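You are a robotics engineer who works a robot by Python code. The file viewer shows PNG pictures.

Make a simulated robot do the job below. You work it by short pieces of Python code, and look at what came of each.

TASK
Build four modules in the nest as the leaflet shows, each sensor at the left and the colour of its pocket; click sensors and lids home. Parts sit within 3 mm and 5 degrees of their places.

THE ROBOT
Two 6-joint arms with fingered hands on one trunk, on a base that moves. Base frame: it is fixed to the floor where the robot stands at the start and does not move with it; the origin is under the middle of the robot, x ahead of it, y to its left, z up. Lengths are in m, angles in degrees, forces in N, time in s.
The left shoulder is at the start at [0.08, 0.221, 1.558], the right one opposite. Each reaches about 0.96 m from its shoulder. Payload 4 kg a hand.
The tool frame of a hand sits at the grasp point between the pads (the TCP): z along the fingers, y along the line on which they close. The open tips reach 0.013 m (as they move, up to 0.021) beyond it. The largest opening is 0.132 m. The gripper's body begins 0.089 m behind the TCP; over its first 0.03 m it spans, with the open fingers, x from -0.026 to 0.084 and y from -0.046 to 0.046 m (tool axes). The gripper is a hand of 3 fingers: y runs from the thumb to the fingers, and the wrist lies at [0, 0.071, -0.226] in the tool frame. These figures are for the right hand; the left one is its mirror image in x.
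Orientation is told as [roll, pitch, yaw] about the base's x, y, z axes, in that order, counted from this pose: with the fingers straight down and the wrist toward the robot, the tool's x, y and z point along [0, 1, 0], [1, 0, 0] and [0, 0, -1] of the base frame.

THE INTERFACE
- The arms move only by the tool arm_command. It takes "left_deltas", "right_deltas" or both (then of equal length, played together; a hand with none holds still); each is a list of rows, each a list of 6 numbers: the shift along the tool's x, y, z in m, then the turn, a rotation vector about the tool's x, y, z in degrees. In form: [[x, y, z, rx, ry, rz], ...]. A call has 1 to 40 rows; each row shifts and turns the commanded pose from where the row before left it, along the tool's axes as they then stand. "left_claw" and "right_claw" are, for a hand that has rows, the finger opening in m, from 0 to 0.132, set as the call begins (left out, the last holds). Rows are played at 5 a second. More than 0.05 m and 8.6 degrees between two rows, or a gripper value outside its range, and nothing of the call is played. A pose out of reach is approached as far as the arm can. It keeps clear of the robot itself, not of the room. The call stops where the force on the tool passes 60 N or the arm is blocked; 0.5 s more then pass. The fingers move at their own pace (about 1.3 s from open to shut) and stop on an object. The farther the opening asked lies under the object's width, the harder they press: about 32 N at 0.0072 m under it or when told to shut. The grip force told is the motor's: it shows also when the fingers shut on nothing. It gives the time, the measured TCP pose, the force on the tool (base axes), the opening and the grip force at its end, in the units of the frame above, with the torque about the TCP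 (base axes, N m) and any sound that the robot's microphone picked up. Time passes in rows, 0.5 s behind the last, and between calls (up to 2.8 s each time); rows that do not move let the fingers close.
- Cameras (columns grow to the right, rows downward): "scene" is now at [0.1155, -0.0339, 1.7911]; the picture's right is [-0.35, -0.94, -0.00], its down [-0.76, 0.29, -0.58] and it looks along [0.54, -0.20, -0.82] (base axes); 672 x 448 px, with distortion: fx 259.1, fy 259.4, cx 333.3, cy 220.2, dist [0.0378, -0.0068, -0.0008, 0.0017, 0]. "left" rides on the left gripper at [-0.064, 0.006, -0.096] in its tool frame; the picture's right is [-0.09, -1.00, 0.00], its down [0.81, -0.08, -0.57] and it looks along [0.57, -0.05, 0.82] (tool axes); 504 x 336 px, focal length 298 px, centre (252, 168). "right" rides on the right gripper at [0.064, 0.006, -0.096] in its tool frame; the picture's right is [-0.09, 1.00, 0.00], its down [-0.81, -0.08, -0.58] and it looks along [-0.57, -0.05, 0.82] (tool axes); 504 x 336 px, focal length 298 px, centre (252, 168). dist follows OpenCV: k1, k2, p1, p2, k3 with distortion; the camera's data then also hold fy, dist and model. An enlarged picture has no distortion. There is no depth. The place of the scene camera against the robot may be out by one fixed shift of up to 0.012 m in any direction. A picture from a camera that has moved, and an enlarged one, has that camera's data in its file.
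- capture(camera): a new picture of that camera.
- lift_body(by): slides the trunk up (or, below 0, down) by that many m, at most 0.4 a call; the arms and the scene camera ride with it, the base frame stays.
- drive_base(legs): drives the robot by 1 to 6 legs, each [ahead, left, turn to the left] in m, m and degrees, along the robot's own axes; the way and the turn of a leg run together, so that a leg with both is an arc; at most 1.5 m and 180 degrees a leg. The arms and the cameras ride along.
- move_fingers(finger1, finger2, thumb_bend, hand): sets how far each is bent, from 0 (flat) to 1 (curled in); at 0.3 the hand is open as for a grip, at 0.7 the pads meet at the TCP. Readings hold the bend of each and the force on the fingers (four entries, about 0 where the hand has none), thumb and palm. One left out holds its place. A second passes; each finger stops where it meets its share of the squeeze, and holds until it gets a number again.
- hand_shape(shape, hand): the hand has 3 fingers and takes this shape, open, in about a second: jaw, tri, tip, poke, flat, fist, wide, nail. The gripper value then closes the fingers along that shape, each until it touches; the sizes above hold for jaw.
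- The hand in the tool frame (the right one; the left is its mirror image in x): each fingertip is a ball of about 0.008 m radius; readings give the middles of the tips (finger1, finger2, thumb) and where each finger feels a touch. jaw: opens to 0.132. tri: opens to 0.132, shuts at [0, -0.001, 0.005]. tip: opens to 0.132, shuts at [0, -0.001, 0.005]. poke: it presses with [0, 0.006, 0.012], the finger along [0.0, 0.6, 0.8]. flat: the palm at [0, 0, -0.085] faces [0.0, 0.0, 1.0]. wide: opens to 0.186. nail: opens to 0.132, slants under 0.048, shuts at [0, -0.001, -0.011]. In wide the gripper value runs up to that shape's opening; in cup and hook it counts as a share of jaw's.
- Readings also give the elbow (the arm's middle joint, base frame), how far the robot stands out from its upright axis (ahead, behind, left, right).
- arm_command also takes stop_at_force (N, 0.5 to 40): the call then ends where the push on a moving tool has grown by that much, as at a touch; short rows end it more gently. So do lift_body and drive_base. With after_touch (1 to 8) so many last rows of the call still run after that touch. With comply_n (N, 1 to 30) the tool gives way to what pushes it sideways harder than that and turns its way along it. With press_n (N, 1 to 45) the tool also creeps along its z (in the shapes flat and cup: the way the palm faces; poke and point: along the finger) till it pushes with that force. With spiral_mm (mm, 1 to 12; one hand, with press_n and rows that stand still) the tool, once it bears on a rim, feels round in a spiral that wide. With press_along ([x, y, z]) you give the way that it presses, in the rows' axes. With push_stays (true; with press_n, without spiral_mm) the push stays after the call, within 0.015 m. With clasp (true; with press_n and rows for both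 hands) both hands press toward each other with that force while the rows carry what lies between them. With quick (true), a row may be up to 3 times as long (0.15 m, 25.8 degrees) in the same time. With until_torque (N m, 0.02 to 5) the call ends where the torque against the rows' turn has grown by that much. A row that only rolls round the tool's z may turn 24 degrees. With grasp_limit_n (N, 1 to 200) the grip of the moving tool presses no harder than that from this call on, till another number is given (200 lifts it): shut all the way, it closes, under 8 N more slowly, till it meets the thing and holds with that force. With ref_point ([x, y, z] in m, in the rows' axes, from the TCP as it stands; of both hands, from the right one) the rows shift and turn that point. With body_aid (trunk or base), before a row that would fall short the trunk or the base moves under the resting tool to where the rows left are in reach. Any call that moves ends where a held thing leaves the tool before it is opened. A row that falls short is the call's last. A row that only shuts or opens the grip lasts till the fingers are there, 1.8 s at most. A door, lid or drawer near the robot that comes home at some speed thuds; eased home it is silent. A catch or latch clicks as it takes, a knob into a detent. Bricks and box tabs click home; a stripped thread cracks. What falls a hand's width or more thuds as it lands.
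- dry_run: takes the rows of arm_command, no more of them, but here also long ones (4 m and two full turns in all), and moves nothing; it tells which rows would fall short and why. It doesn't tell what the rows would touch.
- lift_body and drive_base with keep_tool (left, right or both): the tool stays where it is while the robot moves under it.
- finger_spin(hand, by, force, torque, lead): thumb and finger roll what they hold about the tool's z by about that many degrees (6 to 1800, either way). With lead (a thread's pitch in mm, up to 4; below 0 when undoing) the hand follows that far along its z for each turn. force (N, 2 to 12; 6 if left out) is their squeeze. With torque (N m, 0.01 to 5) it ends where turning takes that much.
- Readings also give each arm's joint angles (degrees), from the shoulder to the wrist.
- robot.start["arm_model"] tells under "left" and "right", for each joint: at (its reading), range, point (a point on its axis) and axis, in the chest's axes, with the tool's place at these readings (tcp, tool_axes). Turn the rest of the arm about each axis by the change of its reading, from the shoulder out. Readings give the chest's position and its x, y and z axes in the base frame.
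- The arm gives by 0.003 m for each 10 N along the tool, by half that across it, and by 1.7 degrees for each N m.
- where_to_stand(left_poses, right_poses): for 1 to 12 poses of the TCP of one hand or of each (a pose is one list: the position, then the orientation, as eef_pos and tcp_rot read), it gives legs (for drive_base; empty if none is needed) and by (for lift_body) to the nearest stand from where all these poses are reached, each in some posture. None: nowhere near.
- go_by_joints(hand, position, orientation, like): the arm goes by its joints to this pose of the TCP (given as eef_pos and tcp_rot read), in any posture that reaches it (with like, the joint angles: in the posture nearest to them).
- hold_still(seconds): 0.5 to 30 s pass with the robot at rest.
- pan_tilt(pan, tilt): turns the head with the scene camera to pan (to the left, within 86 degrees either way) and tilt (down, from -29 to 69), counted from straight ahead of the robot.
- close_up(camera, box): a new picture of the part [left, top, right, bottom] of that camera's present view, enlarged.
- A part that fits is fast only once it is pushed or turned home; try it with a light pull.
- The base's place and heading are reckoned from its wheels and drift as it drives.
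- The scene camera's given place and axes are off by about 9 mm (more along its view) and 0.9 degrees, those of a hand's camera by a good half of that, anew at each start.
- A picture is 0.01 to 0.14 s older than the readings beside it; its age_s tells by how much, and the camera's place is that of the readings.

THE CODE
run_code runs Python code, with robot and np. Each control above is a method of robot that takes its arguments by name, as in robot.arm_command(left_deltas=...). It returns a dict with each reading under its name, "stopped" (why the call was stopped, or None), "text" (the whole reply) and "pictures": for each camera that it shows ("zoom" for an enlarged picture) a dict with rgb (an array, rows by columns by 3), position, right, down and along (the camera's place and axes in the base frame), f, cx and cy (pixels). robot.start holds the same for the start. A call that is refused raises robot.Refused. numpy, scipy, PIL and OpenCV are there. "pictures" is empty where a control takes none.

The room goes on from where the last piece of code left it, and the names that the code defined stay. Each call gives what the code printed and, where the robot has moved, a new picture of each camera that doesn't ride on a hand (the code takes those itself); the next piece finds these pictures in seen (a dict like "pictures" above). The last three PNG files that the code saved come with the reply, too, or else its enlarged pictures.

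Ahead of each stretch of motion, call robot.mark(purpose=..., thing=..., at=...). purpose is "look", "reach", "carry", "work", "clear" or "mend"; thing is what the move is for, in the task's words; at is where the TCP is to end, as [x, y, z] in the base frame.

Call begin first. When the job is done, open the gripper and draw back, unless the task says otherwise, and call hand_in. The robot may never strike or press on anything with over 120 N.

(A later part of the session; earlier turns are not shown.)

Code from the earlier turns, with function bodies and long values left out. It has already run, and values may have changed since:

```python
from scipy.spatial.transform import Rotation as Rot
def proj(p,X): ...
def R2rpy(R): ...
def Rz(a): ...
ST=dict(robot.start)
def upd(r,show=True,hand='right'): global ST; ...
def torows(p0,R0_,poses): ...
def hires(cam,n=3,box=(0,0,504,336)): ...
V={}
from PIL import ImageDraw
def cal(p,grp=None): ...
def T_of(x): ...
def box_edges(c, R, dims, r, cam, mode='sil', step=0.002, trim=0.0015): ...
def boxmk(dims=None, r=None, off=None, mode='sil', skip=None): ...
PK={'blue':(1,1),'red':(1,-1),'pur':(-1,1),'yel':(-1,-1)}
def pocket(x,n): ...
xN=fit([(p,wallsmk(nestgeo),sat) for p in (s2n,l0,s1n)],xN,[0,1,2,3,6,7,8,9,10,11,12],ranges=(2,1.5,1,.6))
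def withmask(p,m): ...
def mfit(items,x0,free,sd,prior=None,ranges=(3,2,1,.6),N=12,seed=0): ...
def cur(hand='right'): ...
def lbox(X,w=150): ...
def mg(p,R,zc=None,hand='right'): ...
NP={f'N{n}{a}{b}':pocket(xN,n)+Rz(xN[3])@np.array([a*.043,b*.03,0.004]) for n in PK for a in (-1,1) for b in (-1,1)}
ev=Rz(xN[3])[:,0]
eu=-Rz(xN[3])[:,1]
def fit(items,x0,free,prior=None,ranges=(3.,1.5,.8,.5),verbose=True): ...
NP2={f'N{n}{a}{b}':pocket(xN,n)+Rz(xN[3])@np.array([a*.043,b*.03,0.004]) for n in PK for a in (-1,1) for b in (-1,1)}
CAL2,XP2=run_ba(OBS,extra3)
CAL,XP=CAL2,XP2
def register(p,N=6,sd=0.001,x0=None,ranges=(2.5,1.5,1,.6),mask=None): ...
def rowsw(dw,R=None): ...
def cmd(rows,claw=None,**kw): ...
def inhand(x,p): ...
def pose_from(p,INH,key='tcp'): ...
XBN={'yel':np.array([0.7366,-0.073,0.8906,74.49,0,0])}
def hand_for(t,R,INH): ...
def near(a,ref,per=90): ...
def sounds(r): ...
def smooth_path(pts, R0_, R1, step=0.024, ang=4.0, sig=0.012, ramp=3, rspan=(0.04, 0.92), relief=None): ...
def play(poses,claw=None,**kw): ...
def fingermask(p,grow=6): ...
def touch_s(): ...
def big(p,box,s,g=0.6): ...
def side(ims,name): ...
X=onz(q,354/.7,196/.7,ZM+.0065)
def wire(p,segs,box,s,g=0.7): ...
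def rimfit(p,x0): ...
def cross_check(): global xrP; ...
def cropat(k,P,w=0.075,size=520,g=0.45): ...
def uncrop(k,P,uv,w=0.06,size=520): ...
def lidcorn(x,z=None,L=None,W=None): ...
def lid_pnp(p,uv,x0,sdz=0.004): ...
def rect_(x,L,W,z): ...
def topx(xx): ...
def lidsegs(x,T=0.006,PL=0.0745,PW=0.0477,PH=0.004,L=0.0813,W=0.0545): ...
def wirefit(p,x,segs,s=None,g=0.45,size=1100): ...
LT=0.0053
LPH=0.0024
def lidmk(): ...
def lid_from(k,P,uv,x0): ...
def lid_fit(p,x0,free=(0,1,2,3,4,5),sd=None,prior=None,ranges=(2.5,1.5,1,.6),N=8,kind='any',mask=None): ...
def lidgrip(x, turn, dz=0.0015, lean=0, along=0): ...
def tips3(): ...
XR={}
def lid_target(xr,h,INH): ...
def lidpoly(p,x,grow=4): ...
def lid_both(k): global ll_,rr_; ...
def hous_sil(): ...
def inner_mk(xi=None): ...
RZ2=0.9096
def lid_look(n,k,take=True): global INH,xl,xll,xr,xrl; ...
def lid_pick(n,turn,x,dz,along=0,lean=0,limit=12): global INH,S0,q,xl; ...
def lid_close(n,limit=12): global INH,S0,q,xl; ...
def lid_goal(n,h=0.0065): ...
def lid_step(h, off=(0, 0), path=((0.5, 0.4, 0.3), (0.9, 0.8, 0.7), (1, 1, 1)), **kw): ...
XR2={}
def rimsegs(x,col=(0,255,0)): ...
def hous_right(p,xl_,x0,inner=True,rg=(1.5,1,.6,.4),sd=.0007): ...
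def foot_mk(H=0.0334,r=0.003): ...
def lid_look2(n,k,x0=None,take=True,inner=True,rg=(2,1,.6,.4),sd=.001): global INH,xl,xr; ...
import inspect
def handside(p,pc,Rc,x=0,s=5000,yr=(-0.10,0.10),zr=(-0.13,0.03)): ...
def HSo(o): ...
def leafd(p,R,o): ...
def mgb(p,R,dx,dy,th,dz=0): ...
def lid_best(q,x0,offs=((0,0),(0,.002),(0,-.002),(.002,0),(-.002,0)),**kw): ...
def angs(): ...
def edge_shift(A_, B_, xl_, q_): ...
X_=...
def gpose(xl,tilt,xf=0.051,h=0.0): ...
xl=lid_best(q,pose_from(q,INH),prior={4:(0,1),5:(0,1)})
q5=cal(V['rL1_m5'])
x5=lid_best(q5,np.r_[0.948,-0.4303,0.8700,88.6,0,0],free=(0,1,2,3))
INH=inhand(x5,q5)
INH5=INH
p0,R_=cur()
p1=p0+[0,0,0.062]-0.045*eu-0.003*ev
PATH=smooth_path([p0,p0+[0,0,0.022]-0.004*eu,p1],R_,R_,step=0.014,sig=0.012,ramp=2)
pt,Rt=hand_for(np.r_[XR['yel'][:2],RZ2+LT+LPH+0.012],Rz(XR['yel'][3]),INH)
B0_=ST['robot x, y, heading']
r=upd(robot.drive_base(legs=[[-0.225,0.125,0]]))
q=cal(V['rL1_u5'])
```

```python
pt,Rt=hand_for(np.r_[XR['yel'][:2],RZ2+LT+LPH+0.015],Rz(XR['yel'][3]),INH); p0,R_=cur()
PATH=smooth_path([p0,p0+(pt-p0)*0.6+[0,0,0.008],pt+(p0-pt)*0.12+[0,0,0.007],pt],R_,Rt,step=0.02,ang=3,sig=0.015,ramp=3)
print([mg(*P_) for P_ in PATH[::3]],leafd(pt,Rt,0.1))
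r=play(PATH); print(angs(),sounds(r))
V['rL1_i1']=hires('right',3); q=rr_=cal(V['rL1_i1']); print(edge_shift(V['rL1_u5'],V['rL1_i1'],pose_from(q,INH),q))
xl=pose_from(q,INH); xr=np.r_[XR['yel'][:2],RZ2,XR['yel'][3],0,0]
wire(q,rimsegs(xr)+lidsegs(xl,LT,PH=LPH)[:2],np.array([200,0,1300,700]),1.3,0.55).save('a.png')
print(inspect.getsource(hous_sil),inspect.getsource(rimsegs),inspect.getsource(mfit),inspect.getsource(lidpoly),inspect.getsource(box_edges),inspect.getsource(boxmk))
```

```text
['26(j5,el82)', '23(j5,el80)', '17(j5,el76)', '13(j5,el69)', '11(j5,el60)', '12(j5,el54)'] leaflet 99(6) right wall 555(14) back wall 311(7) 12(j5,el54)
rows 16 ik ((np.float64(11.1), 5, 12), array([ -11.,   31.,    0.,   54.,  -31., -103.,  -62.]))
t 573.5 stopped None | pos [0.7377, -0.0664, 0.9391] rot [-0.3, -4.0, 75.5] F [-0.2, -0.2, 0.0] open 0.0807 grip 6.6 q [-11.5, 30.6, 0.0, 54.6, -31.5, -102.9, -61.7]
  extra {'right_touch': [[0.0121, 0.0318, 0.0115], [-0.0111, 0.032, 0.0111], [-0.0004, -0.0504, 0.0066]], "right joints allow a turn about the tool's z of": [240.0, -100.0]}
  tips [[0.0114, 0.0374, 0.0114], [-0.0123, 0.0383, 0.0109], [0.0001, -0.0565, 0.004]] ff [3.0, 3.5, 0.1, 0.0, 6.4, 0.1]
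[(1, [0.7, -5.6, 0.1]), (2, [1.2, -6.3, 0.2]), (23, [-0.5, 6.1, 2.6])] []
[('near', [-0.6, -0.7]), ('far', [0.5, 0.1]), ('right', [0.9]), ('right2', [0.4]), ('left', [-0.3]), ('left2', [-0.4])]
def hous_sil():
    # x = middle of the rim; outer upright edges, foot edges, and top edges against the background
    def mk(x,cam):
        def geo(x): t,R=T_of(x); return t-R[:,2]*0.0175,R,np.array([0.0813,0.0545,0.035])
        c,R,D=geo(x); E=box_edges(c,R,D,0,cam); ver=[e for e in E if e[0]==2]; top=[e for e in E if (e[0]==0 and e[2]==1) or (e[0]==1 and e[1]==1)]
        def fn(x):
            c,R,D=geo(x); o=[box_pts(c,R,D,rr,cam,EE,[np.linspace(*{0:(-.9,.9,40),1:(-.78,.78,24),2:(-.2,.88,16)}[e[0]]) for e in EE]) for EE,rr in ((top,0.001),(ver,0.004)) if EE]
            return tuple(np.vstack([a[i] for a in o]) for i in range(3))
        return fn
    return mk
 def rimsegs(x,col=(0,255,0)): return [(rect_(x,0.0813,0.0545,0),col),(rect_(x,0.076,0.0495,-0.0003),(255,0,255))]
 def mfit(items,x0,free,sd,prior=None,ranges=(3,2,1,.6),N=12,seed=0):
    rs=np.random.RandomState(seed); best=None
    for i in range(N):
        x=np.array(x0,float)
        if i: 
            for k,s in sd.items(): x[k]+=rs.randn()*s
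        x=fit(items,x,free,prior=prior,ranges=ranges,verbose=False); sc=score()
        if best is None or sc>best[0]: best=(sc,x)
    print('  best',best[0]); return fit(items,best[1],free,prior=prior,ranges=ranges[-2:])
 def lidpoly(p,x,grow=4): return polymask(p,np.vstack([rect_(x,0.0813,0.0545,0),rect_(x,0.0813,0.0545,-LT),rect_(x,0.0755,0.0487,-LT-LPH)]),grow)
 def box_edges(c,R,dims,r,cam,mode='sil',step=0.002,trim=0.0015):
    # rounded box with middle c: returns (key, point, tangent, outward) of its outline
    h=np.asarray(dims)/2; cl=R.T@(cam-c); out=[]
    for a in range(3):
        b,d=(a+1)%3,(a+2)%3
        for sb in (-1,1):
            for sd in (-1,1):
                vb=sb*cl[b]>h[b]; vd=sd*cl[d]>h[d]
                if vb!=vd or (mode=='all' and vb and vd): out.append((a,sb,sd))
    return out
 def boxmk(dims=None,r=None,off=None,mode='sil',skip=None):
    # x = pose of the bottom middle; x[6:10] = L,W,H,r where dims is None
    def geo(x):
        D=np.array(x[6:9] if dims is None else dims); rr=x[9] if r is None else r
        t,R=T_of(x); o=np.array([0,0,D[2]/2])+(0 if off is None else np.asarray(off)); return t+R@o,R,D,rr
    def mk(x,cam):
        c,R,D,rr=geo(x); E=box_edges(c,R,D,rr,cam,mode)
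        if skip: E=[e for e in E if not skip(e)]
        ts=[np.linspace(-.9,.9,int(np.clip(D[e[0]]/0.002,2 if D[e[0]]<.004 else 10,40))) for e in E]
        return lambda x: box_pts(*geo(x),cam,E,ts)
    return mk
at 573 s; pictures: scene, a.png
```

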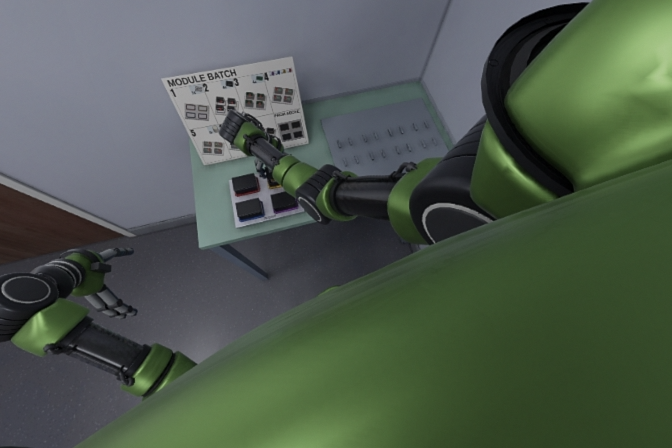

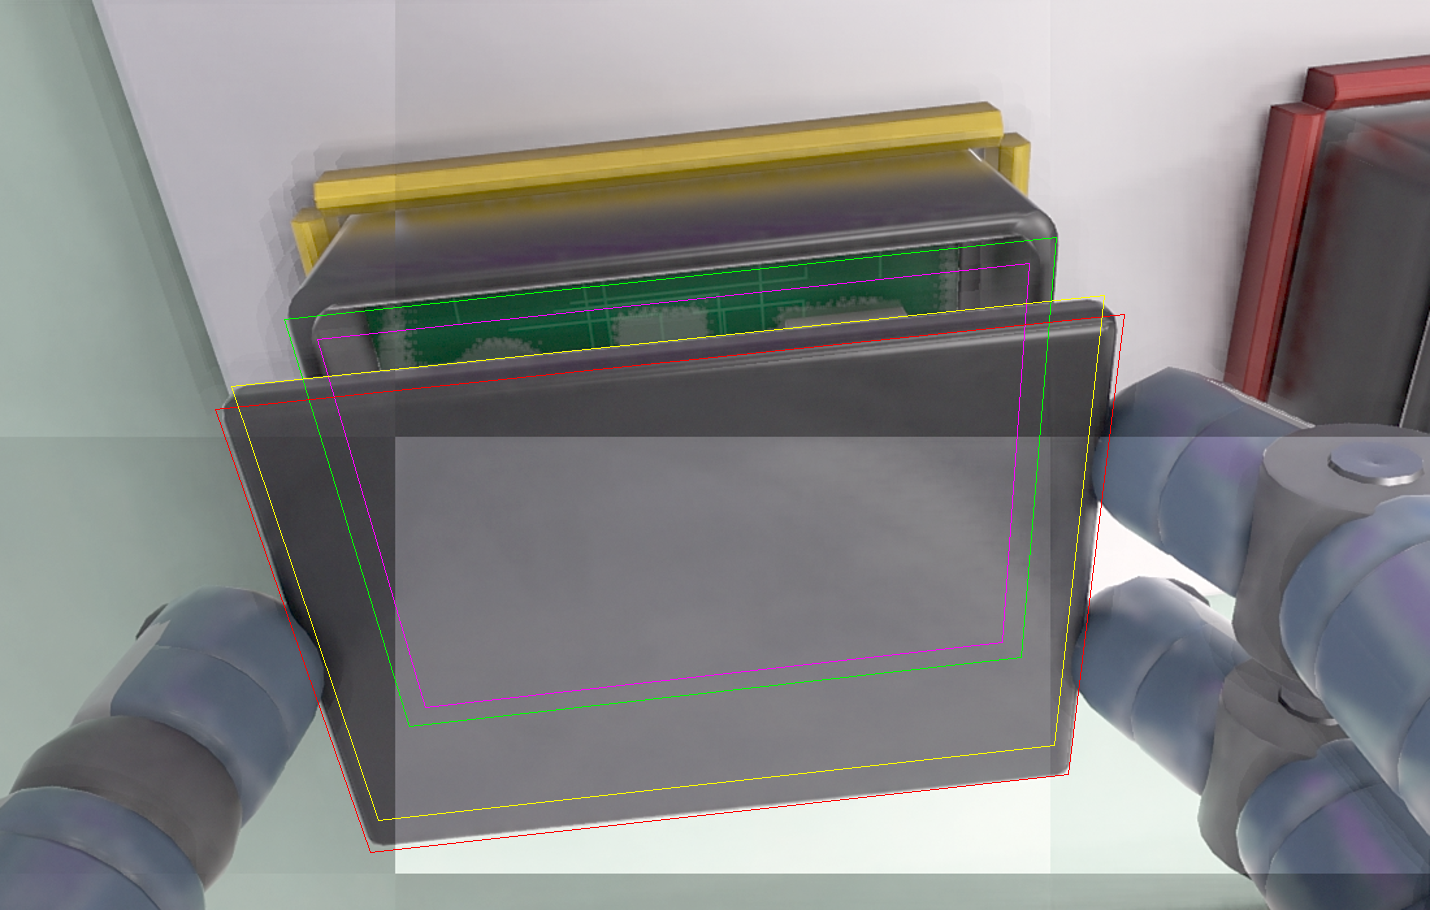

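```python
def inner_long(w=0.02475):
    def mk(x,cam):
        def fn(x):
            t,R=T_of(x); cl=R.T@(cam-t); sg=np.sign(cl[1]); r=0.001; c=np.array([0,sg*(w+r),-r]); d=(c-cl)*[0,1,1]; d/=np.linalg.norm(d); n=np.array([0,d[2],-d[1]]); n*=np.sign(-sg*n[1])
            P=c+r*n+np.linspace(-0.029,0.029,40)[:,None]*[1,0,0]; return P@R.T+t,np.tile(R[:,0],(40,1)),np.tile(R@n,(40,1))
        return fn
    return mk
def hous_long(p,xl_,x0,free=(0,1,3),inner=True,rg=(1.2,.8,.5,.4),sd=.0006):
    m=withmask(p,fingermask(p,5)|lidpoly(p,xl_,5)); its=[(m,hous_sil(),'any')]+([(m,inner_long(),'any')] if inner else [])
    return mfit(its,x0,list(free),{0:sd,1:sd},N=12,ranges=rg)
def showfit(q,xr,xl,box,sc):
    b=np.array(box); im=wire(q,rimsegs(xr)+lidsegs(xl,LT,PH=LPH)[:2],b,sc,0.55); d_=ImageDraw.Draw(im)
    for p,Pw,m,ok in fit.last:
        for a,o in zip((proj(p,Pw)-b[:2])*sc,ok):
            if o: d_.ellipse([a[0]-2,a[1]-2,a[0]+2,a[1]+2],fill=(255,0,0))
    return im
def rel(xl,xr):
    Rs=Rz(xr[3]); d=(xl[:3]-xr[:3])@Rs*1000; a=T_of(xl)[1][:,2]@Rs
    print('lid against the rim',d[:2].round(2),'plate bottom above the rim',round(d[2]-LT*1000,2),'yaw',round(near(xl[3]-xr[3],0,180),2),'tilt',np.degrees(a[:2]).round(2))
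xl=lid_best(q,pose_from(q,INH),offs=((0,0),(0,.0005),(0,-.0005)),free=(0,1,2,3)); print(xl,inhand(xl,q)[0]*1000)
x0=xr.copy(); x0[:3]-=eu*0.0035
xr1=hous_long(q,xl,x0); print(xr1); rel(xl,xr1); showfit(q,xr1,xl,(380,60,1100,360),2.3).save('a.png')
xr2=hous_long(q,xl,xr1,free=(0,1,2,3)); print(xr2); rel(xl,xr2)
```

```text
[89, 89, 88]
[ 0.7357 -0.0727  0.9331 74.0715 -0.2531  0.0287] [ 0.5891 -8.5345  6.9087]
  best 56
   n 26/120 med|e| 1.04px in1px 0.50 px/mm 6.5
   n 40/40 med|e| 0.19px in1px 1.00 px/mm 7.3
   sd [0.06 0.14 0.19]
[ 0.7336 -0.0708  0.9096 74.6175  0.      0.    ]
lid against the rim [-1.27 -2.49] plate bottom above the rim 18.25 yaw -0.55 tilt [0.03 0.25]
  best 75
   n 35/120 med|e| 0.50px in1px 0.97 px/mm 6.5
   n 40/40 med|e| 0.06px in1px 1.00 px/mm 7.4
   sd [0.08 0.09 0.3  0.17]
[ 0.7334 -0.0708  0.9104 74.6552  0.      0.    ]
lid against the rim [-1.23 -2.72] plate bottom above the rim 17.43 yaw -0.58 tilt [0.03 0.25]
at 573 s; pictures: a.png
```

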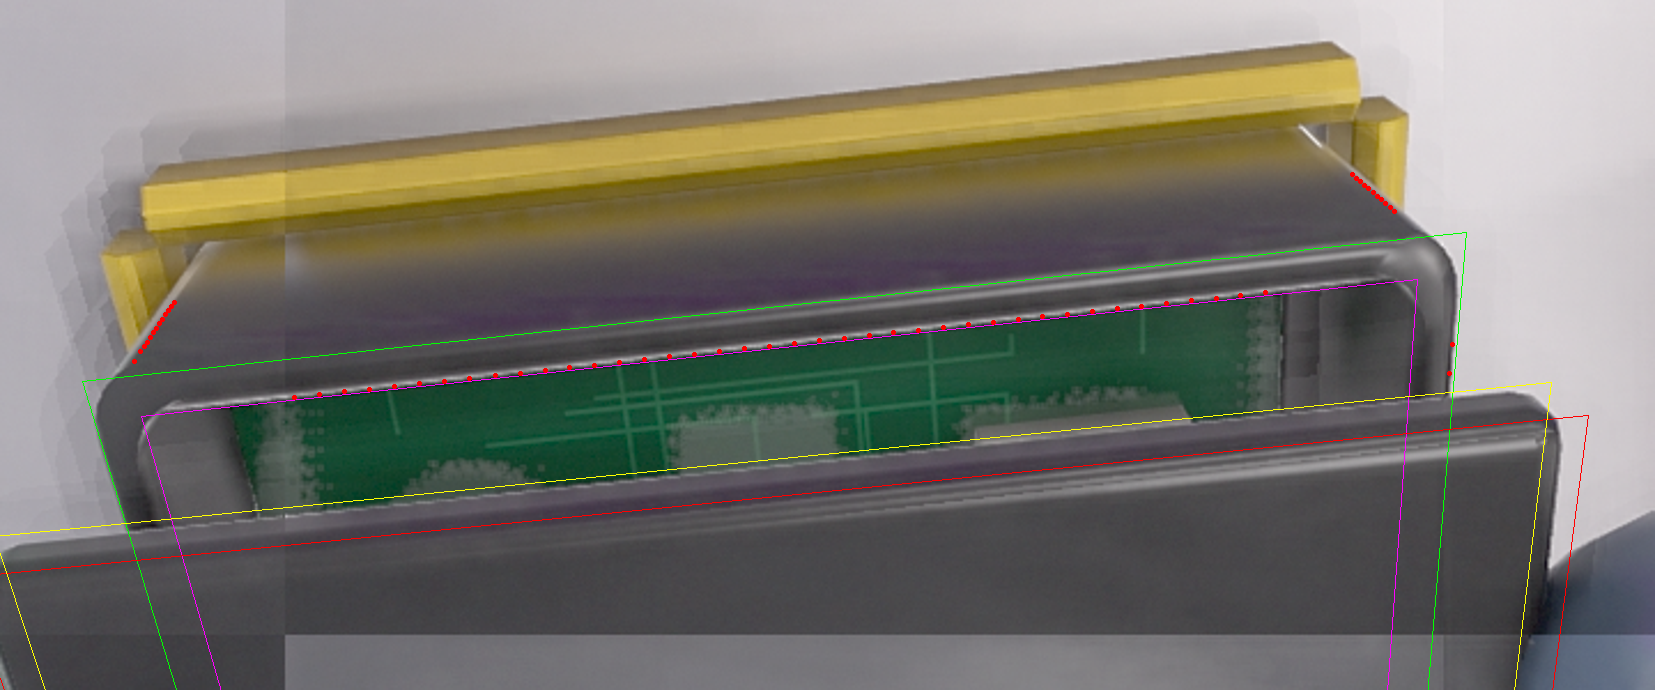

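```python
for k in ('rL1_u4','rL1_u5','rL1_i1'):
    qq=cal(V[k])
    for kind in ('any','light'):
        x_=lid_best(qq,pose_from(qq,INH5),offs=((0,0),(0,.0005),(0,-.0005)),prior={4:(pose_from(qq,INH5)[4],2),5:(pose_from(qq,INH5)[5],2)},kind=kind); I_=inhand(x_,qq)
        print(k,kind,(I_[0]*1000).round(2),np.degrees(Rot.from_matrix(I_[1]@INH5[1].T).as_rotvec()).round(2))
qq=cal(V['rL1_u5']); x_=lid_fit(qq,pose_from(qq,INH5),ranges=(1.2,.8,.5,.4),kind='light')
b=np.array((340,200,1100,680)); im=wire(qq,lidsegs(x_,LT,PH=LPH)[:2],b,2,0.55); d_=ImageDraw.Draw(im)
for p,Pw,m,ok in fit.last:
    for a,o in zip((proj(p,Pw)-b[:2])*2,ok): d_.ellipse([a[0]-2,a[1]-2,a[0]+2,a[1]+2],fill=(0,255,0) if o else (0,0,255))
im.save('a.png')
```

```text
[119, 119, 120]
rL1_u4 any [ 0.26 -8.94  7.39] [-0.59 -0.65 -0.24]
[31, 36, 33]
rL1_u4 light [-1.48 -9.25  7.79] [0.36 0.57 0.4 ]
[124, 123, 124]
rL1_u5 any [ 0.28 -8.99  7.34] [-0.79 -0.72 -0.32]
[22, 22, 22]
rL1_u5 light [-1.96 -8.59  6.24] [-0.15  0.19  0.07]
[114, 114, 114]
rL1_i1 any [ 0.38 -9.    7.41] [-0.86 -0.91 -0.24]
[52, 49, 50]
rL1_i1 light [ 0.08 -9.45  8.47] [ 0.09 -0.53 -0.02]
  best 26
   n 34/154 med|e| 0.31px in1px 0.82 px/mm 8.0
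   sd [0.16 0.25 0.41 0.63 0.64 1.44]
at 573 s; pictures: a.png
```

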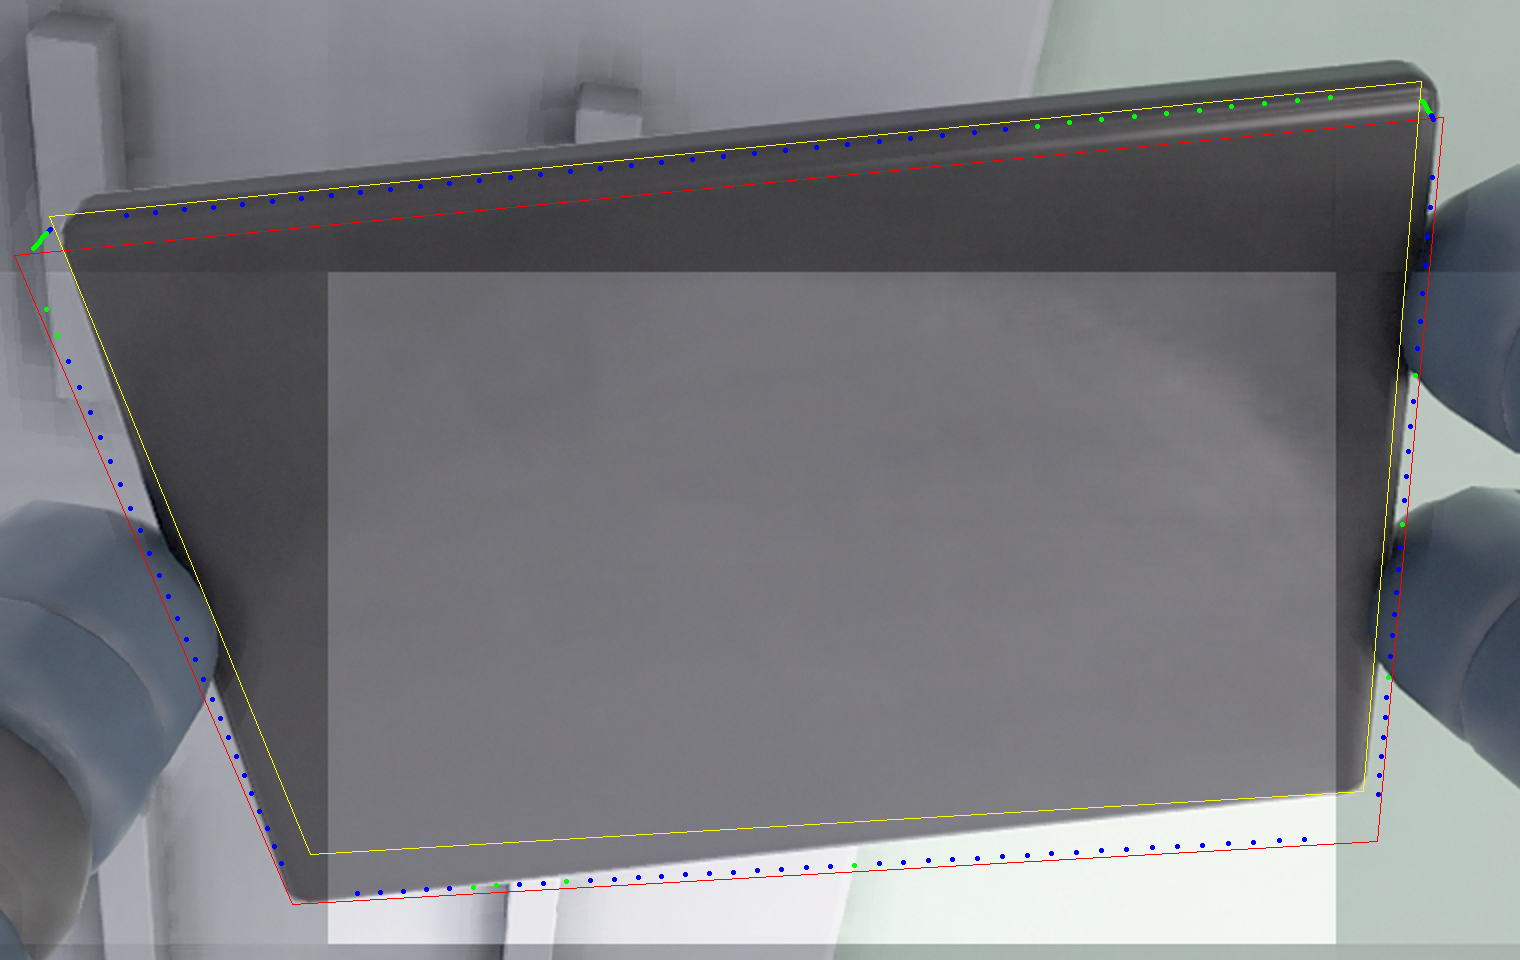

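```python
q=rr_=cal(V['rL1_i1']); x_=pose_from(q,INH5); xl=lid_best(q,x_,offs=((0,0),(0,.0005),(0,-.0005)),prior={4:(x_[4],.7),5:(x_[5],.7)}); INH=inhand(xl,q)
xr=xr2.copy(); rel(xl,xr); RZ2_old=RZ2; RZ2=float(xr[2])
r=lid_step(0.0055); print(angs(),sounds(r))
V['rL1_i2']=hires('right',3); q=rr_=cal(V['rL1_i2']); print(edge_shift(V['rL1_i1'],V['rL1_i2'],pose_from(q,INH),q))
xl=pose_from(q,INH)
xr1=hous_long(q,xl,xr,inner=False,free=(0,1),rg=(1.5,1,.6,.4),sd=.0008); print(xr1); rel(xl,xr1); showfit(q,xr1,xl,(300,60,1130,400),2).save('a.png')
V['lL1_i2']=hires('left',2,lbox(xr[:3],120)); ll_=cal(V['lL1_i2']); big(ll_,(0,0,1008,672),1.2,0.55).save('b.png')
```

```text
[113, 113, 113]
lid against the rim [-1.59 -2.91] plate bottom above the rim 16.95 yaw -0.2 tilt [-0.63  1.04]
move [  1.59   2.91 -11.45] 14(j5,el49)
t 574.5 stopped None | pos [0.7368, -0.0619, 0.9287] rot [0.8, -3.4, 75.9] F [0.5, 1.0, -1.5] open 0.0807 grip 6.4 q [-11.8, 31.9, 0.0, 50.4, -31.2, -101.3, -61.0]
  extra {'right_touch': [[0.0123, 0.0317, 0.0114], [-0.0113, 0.0321, 0.0102], [-0.0011, -0.0499, 0.0059]], "right joints allow a turn about the tool's z of": [240.0, -100.0]}
  tips [[0.0114, 0.0374, 0.0114], [-0.0123, 0.0383, 0.0109], [0.0001, -0.0565, 0.004]] ff [3.0, 3.5, 0.0, 0.0, 6.4, 0.0]
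[(0, [0.9, -5.7, 0.0]), (-6, [1.0, -6.2, -0.7]), (16, [-1.2, 6.6, 1.9])] []
[('near', [3.6, 0.5]), ('far', [0.1, 0.0]), ('right', [-0.6]), ('right2', [0.2]), ('left', [0.0]), ('left2', [0.0])]
  best 27
   n 32/120 med|e| 0.48px in1px 0.84 px/mm 6.9
   sd [0.09 0.1 ]
[ 0.7343 -0.0708  0.9104 74.6552  0.      0.    ]
lid against the rim [0.33 0.03] plate bottom above the rim 5.88 yaw 0.34 tilt [-0.17 -0.08]
at 575 s; pictures: scene, a.png, b.png
```

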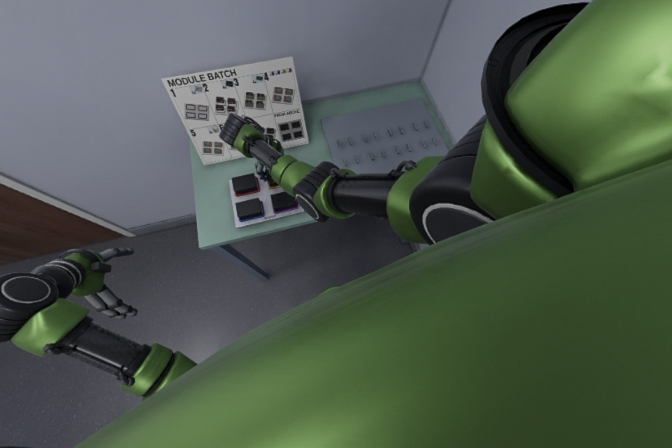

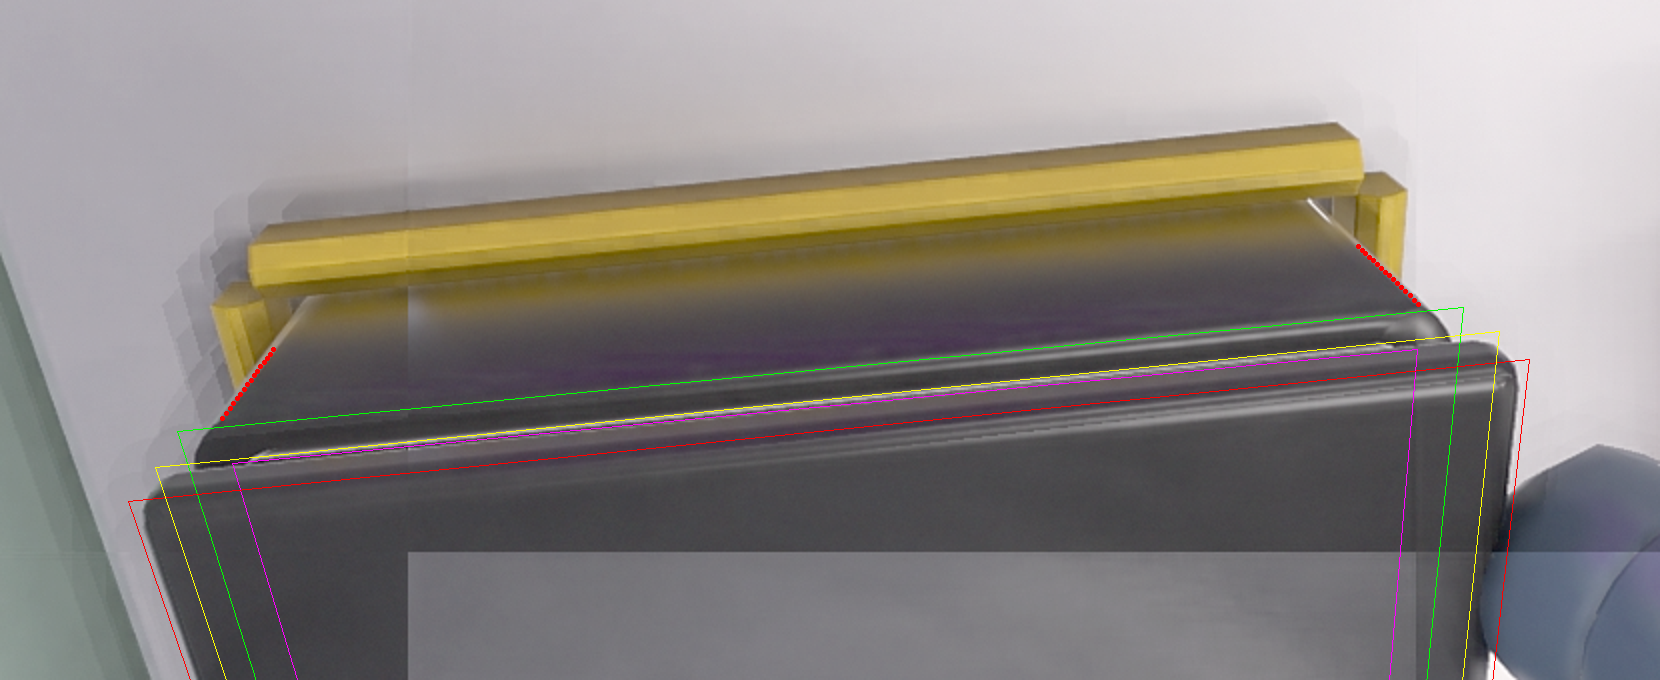

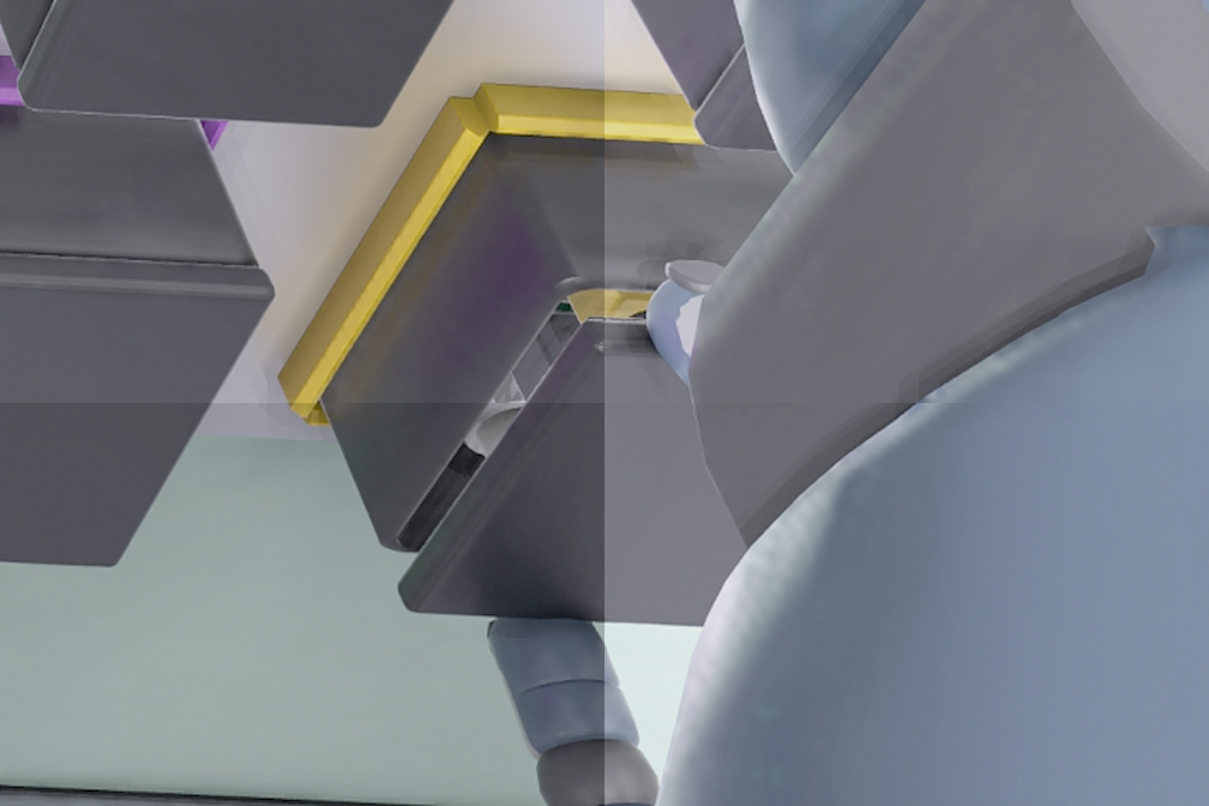

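```python
xr=xr1.copy(); Rs=Rz(xr[3]); p0,R_=cur()
robot.mark(purpose='work',thing='lid of the yellow module',at=[float(a) for a in p0-[0,0,0.0062]])
P=[(p0+Rs@[-0.0003,0.0001,-0.0015*(i+1)],Rz(-0.3)@R_) for i in range(7)]
r=cmd(torows(p0,R_,P),stop_at_force=10); print(angs(),sounds(r))
V['rL1_i3']=hires('right',3); q=rr_=cal(V['rL1_i3']); print(edge_shift(V['rL1_i2'],V['rL1_i3'],pose_from(q,INH),q))
x_=pose_from(q,INH); xl=lid_best(q,x_,offs=((0,0),(0,.001),(0,-.001)),prior={4:(x_[4],1),5:(x_[5],1)})
xr1=hous_long(q,xl,xr,inner=False,free=(0,1),rg=(1.5,1,.6,.4),sd=.0008); print(xr1); rel(xl,xr1); showfit(q,xr1,xl,(300,60,1130,400),2).save('a.png')
V['lL1_i3']=hires('left',2,lbox(xr[:3],120)); ll_=cal(V['lL1_i3']); big(ll_,(0,0,1008,672),1.2,0.55).save('b.png')
```

```text
t 576.2 stopped None | pos [0.7364, -0.0623, 0.9215] rot [0.6, -3.5, 75.4] F [-0.5, 0.0, 6.1] open 0.0807 grip 6.8 q [-11.8, 32.6, 0.0, 47.8, -30.9, -100.0, -59.6]
  extra {'right_touch': [[0.0114, 0.0324, 0.011], [-0.0108, 0.0322, 0.0116], [-0.0005, -0.0501, 0.0049]], "right joints allow a turn about the tool's z of": [60.0, -100.0], 'heard': 'snap'}
  tips [[0.0114, 0.0374, 0.0114], [-0.0123, 0.0383, 0.0109], [0.0, -0.0569, 0.0039]] ff [2.9, 3.6, 0.1, 0.0, 7.1, 0.0]
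[(-5, [0.0, -5.0, -0.4]), (7, [1.5, -6.1, 0.7]), (8, [-0.5, 6.8, 1.0])] ['heard: snap']
[('near', [-8.2, -21.3]), ('far', [-6.9, -5.1]), ('right', [-9.2]), ('right2', [-7.6]), ('left', [0.9]), ('left2', [0.3])]
[117, 117, 105]
  best 24
   n 29/120 med|e| 0.47px in1px 0.83 px/mm 7.2
   sd [0.09 0.1 ]
[ 0.7331 -0.0704  0.9104 74.6552  0.      0.    ]
lid against the rim [-0.    0.25] plate bottom above the rim -0.46 yaw -0.22 tilt [ 0.15 -0.19]
at 576 s; pictures: scene, a.png, b.png
```

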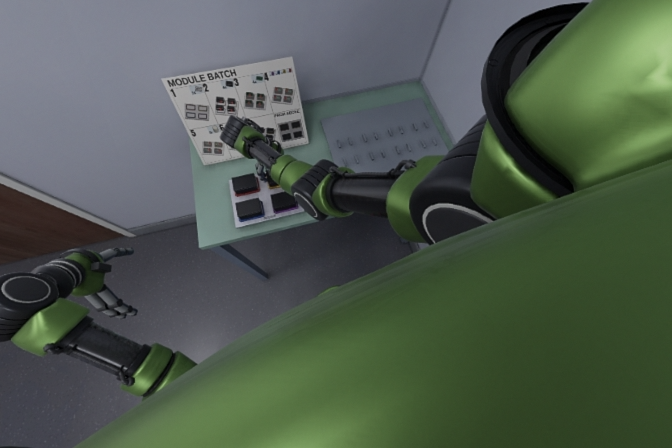

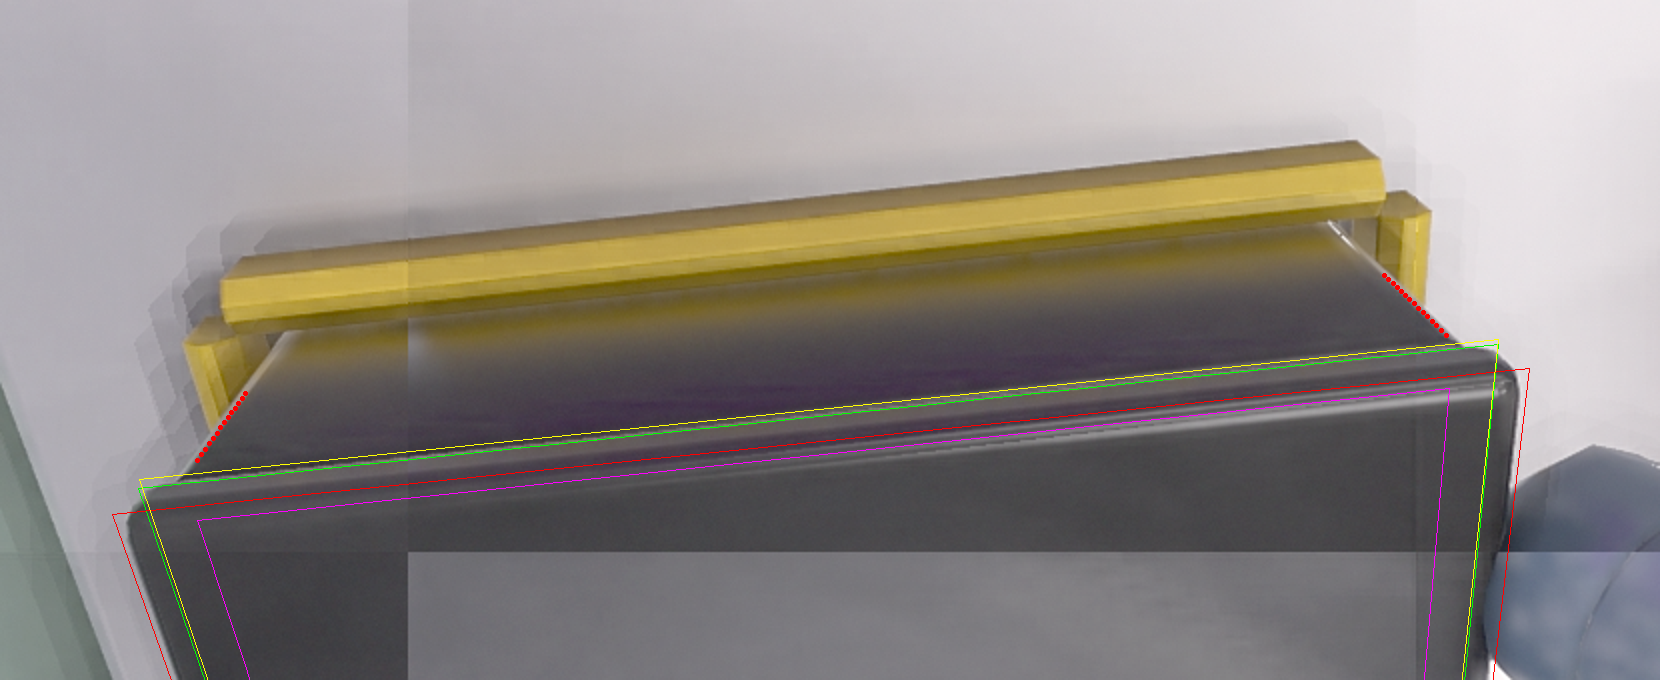

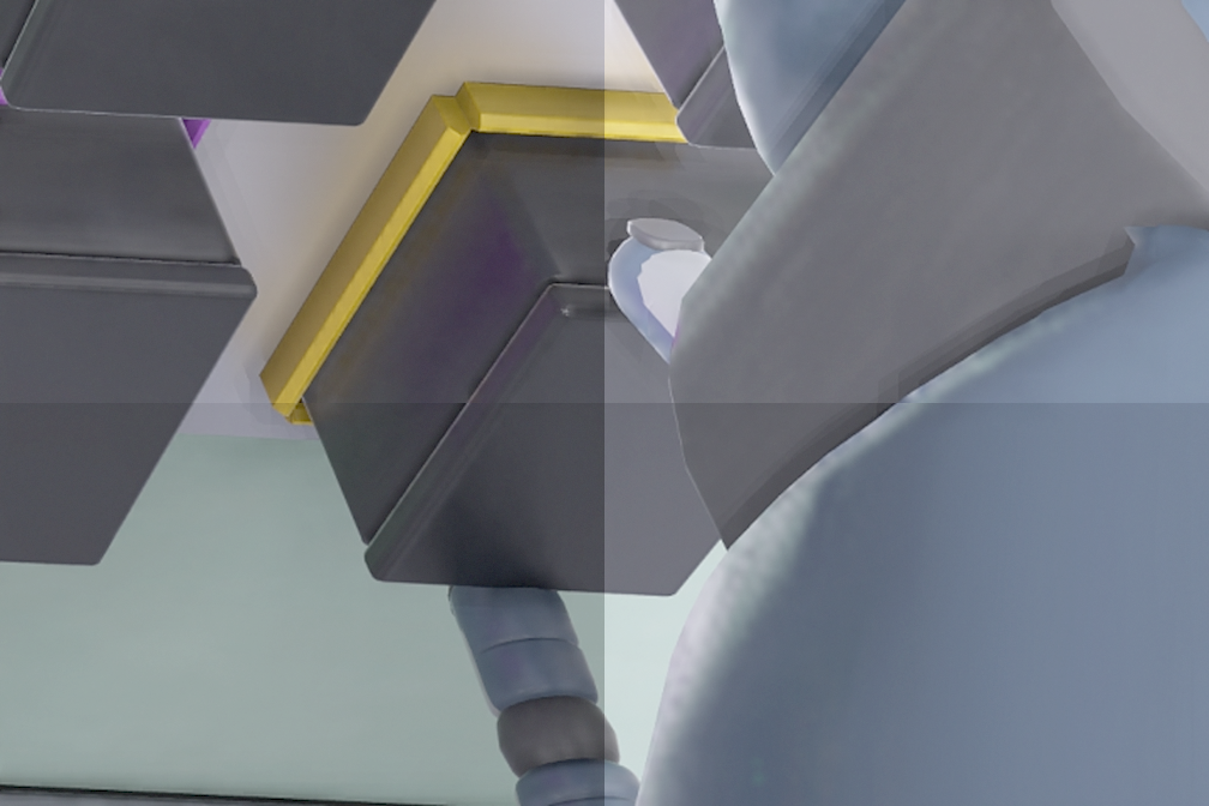

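```python
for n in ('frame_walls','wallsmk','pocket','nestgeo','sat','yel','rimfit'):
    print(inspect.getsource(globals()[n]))
print(XP if np.size(XP)<20 else '',XP2,NP,NP2,PK, XBN, XR, XR2)
```

```text
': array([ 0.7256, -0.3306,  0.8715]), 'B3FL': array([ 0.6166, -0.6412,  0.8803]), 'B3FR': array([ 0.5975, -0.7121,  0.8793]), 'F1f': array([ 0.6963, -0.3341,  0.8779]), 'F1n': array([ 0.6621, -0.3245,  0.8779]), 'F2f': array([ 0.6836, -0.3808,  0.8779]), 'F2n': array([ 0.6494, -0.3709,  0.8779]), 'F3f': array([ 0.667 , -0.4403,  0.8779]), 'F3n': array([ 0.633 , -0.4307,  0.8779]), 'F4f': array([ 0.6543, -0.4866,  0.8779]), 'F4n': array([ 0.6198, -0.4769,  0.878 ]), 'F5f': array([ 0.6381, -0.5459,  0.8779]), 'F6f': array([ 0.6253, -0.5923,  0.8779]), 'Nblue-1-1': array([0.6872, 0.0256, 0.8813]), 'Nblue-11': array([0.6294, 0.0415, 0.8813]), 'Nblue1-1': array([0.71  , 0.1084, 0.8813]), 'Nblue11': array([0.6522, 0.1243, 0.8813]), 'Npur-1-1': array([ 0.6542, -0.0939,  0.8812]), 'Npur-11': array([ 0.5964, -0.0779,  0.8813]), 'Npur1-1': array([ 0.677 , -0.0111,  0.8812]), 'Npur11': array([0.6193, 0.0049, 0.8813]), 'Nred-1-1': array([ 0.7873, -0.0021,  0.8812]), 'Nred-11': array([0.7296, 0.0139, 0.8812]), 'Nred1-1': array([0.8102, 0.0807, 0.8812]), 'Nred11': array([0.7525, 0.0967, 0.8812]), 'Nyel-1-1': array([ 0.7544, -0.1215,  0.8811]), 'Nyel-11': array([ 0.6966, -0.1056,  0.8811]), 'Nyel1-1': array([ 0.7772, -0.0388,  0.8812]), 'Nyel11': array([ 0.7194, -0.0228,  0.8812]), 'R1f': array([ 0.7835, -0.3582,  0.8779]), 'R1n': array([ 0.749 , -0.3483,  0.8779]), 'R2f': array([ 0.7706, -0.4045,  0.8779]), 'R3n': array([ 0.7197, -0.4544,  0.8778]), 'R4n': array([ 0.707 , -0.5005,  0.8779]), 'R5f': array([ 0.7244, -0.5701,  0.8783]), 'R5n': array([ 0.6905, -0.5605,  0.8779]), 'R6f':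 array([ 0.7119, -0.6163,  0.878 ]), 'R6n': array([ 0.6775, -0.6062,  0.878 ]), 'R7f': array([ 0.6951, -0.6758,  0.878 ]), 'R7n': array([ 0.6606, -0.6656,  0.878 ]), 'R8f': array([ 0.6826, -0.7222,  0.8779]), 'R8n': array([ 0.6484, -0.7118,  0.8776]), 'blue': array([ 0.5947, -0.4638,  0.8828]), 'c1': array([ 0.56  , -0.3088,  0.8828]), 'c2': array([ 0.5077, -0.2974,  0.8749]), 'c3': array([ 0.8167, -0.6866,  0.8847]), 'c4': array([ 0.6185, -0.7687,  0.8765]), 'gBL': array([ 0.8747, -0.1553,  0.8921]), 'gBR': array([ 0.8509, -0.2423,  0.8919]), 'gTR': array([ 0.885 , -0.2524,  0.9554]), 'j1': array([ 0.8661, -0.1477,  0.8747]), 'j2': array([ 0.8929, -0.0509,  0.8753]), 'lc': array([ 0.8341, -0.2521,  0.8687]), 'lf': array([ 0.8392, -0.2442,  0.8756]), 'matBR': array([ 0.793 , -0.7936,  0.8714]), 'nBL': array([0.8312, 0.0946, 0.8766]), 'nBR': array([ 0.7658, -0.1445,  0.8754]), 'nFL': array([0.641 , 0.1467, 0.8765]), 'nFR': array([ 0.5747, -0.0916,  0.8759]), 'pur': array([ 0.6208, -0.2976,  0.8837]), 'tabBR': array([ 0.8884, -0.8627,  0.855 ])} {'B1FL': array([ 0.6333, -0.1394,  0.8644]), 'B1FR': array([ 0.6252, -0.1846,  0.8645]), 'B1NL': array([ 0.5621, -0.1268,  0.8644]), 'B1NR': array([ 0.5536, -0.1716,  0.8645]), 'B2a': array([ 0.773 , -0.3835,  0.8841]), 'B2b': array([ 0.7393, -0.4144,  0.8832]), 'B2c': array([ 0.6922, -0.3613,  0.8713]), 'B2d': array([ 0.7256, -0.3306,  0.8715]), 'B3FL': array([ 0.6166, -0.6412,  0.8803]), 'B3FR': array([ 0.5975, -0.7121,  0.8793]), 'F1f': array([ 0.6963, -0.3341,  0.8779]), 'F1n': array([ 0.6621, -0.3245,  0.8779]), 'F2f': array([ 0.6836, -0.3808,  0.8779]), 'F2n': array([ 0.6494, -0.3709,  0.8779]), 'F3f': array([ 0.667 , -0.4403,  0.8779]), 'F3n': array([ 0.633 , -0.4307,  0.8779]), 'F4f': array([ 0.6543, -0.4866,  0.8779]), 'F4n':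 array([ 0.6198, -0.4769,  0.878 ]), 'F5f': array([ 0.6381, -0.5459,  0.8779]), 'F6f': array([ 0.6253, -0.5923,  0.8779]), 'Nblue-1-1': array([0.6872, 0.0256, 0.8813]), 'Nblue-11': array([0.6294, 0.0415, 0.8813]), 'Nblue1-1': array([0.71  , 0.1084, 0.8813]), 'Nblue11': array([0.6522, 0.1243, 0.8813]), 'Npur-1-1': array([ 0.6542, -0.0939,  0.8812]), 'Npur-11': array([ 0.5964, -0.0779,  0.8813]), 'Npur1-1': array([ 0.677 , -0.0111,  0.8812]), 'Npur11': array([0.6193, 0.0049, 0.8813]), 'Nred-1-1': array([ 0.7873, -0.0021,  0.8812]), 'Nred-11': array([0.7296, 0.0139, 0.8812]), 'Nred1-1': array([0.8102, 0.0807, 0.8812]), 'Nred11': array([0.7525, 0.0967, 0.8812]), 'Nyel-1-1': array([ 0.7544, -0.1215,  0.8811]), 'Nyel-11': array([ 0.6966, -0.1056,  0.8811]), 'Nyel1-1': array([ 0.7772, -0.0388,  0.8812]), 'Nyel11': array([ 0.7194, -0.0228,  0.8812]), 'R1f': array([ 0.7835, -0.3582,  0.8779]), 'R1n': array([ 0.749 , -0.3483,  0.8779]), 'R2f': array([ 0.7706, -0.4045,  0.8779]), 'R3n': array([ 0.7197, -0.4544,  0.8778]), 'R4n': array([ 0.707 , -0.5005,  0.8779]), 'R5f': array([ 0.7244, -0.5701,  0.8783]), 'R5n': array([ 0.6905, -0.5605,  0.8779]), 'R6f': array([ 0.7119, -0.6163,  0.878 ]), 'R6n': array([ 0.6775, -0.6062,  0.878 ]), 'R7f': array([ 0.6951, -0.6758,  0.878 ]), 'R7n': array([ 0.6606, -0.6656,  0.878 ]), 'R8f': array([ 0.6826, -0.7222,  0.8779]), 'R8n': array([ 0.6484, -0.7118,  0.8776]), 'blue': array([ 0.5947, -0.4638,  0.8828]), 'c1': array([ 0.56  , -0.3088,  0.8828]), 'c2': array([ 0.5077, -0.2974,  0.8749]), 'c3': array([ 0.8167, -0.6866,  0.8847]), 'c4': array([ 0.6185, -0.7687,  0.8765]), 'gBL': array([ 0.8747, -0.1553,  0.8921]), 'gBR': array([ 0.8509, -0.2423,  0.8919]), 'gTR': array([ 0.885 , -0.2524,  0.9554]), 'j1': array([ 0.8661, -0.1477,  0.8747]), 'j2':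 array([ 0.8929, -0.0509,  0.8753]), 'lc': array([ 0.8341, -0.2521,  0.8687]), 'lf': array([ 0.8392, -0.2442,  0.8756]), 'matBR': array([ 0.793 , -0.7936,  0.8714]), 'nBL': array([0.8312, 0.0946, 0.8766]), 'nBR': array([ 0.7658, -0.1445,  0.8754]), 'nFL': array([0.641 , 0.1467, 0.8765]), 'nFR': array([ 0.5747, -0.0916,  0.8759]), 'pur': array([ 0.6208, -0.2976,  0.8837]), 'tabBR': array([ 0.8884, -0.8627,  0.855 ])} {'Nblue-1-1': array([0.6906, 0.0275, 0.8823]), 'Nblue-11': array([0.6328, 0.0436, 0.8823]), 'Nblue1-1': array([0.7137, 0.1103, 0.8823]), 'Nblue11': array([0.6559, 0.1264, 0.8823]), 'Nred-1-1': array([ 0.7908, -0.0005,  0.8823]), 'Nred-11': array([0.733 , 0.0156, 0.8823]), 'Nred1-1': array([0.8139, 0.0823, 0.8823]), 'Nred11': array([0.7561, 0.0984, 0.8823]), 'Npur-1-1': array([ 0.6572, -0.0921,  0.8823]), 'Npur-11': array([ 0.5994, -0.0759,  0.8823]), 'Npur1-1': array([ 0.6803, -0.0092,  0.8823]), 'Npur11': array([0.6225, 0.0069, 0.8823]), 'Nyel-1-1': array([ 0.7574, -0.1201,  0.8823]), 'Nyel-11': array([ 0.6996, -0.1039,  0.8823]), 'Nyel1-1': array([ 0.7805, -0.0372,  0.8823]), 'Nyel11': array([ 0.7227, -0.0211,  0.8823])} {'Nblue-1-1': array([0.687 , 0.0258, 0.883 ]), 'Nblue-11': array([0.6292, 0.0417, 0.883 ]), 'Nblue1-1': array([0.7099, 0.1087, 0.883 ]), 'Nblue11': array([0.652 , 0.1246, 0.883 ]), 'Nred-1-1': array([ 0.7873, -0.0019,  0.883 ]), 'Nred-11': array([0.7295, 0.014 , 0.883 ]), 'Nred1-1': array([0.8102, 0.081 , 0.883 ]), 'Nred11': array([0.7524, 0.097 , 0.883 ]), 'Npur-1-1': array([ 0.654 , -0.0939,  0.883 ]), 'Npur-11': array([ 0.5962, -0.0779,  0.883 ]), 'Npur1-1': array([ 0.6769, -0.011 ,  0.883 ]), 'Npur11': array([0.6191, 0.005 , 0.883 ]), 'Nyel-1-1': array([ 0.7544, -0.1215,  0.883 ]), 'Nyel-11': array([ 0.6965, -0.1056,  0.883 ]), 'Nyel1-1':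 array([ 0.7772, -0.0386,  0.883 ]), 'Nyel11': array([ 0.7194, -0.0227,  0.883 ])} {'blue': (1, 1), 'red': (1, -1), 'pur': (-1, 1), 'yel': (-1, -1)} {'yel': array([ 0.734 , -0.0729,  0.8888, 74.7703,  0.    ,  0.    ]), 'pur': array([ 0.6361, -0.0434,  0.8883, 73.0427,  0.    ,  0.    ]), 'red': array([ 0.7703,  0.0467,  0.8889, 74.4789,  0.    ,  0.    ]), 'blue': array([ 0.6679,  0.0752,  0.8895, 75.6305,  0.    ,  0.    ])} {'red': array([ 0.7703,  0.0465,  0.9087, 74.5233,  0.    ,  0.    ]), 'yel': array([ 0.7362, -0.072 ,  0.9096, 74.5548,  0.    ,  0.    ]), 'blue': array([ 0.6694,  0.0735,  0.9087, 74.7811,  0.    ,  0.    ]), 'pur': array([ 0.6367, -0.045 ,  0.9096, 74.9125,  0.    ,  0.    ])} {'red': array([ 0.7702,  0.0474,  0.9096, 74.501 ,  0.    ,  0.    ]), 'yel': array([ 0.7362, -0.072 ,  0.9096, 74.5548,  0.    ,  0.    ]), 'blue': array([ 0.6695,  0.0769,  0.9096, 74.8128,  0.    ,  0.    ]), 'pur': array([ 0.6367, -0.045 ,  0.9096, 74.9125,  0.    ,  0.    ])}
at 576 s; pictures: none, as the robot has not moved
```

```python
print(np.shape(X_),X_ if np.size(X_)<20 else '', X if np.size(X)<20 else '')
```

```text
() 0.7 [ 0.7944 -0.5954  0.875 ]
at 576 s; pictures: none, as the robot has not moved
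```

```python
q=cal(V['rL1_i3']); x0=xN.copy(); x0[:3]+=[-0.003,0.0012,0.0008]
q2,xa=register(q,N=8,x0=x0); print(xa[:6])
Rn=T_of(xa)[1]; print('housing against pocket',((xr1[:3]-pocket(xa,'yel'))@Rn*1000).round(2),round(xr1[3]-xa[3],2),' lid',((xl[:3]-pocket(xa,'yel'))@Rn*1000).round(2),round(xl[3]-xa[3],2))
im=big(q,(0,0,1512,1008),1,0.55); d_=ImageDraw.Draw(im)
for p,Pw,m,ok in fit.last:
    for a,o in zip(proj(p,Pw),ok):
        if o: d_.ellipse([a[0]-2,a[1]-2,a[0]+2,a[1]+2],fill=(0,255,0))
im.save('a.png')
```

```text
best 39
   n 40/120 med|e| 0.09px in1px 0.97 px/mm 7.4
   sd [0.38 0.5  0.96 0.11 0.2  0.2 ]
  nest seen at [-3.96  0.81  0.66] [0.03 0.   0.01]
[ 0.6993  0.0022  0.8769 74.6191  0.0017  0.0065]
housing against pocket [ 1.    0.24 33.52] 0.04  lid [ 1.    0.5  38.36] -0.19
at 576 s; pictures: a.png
```

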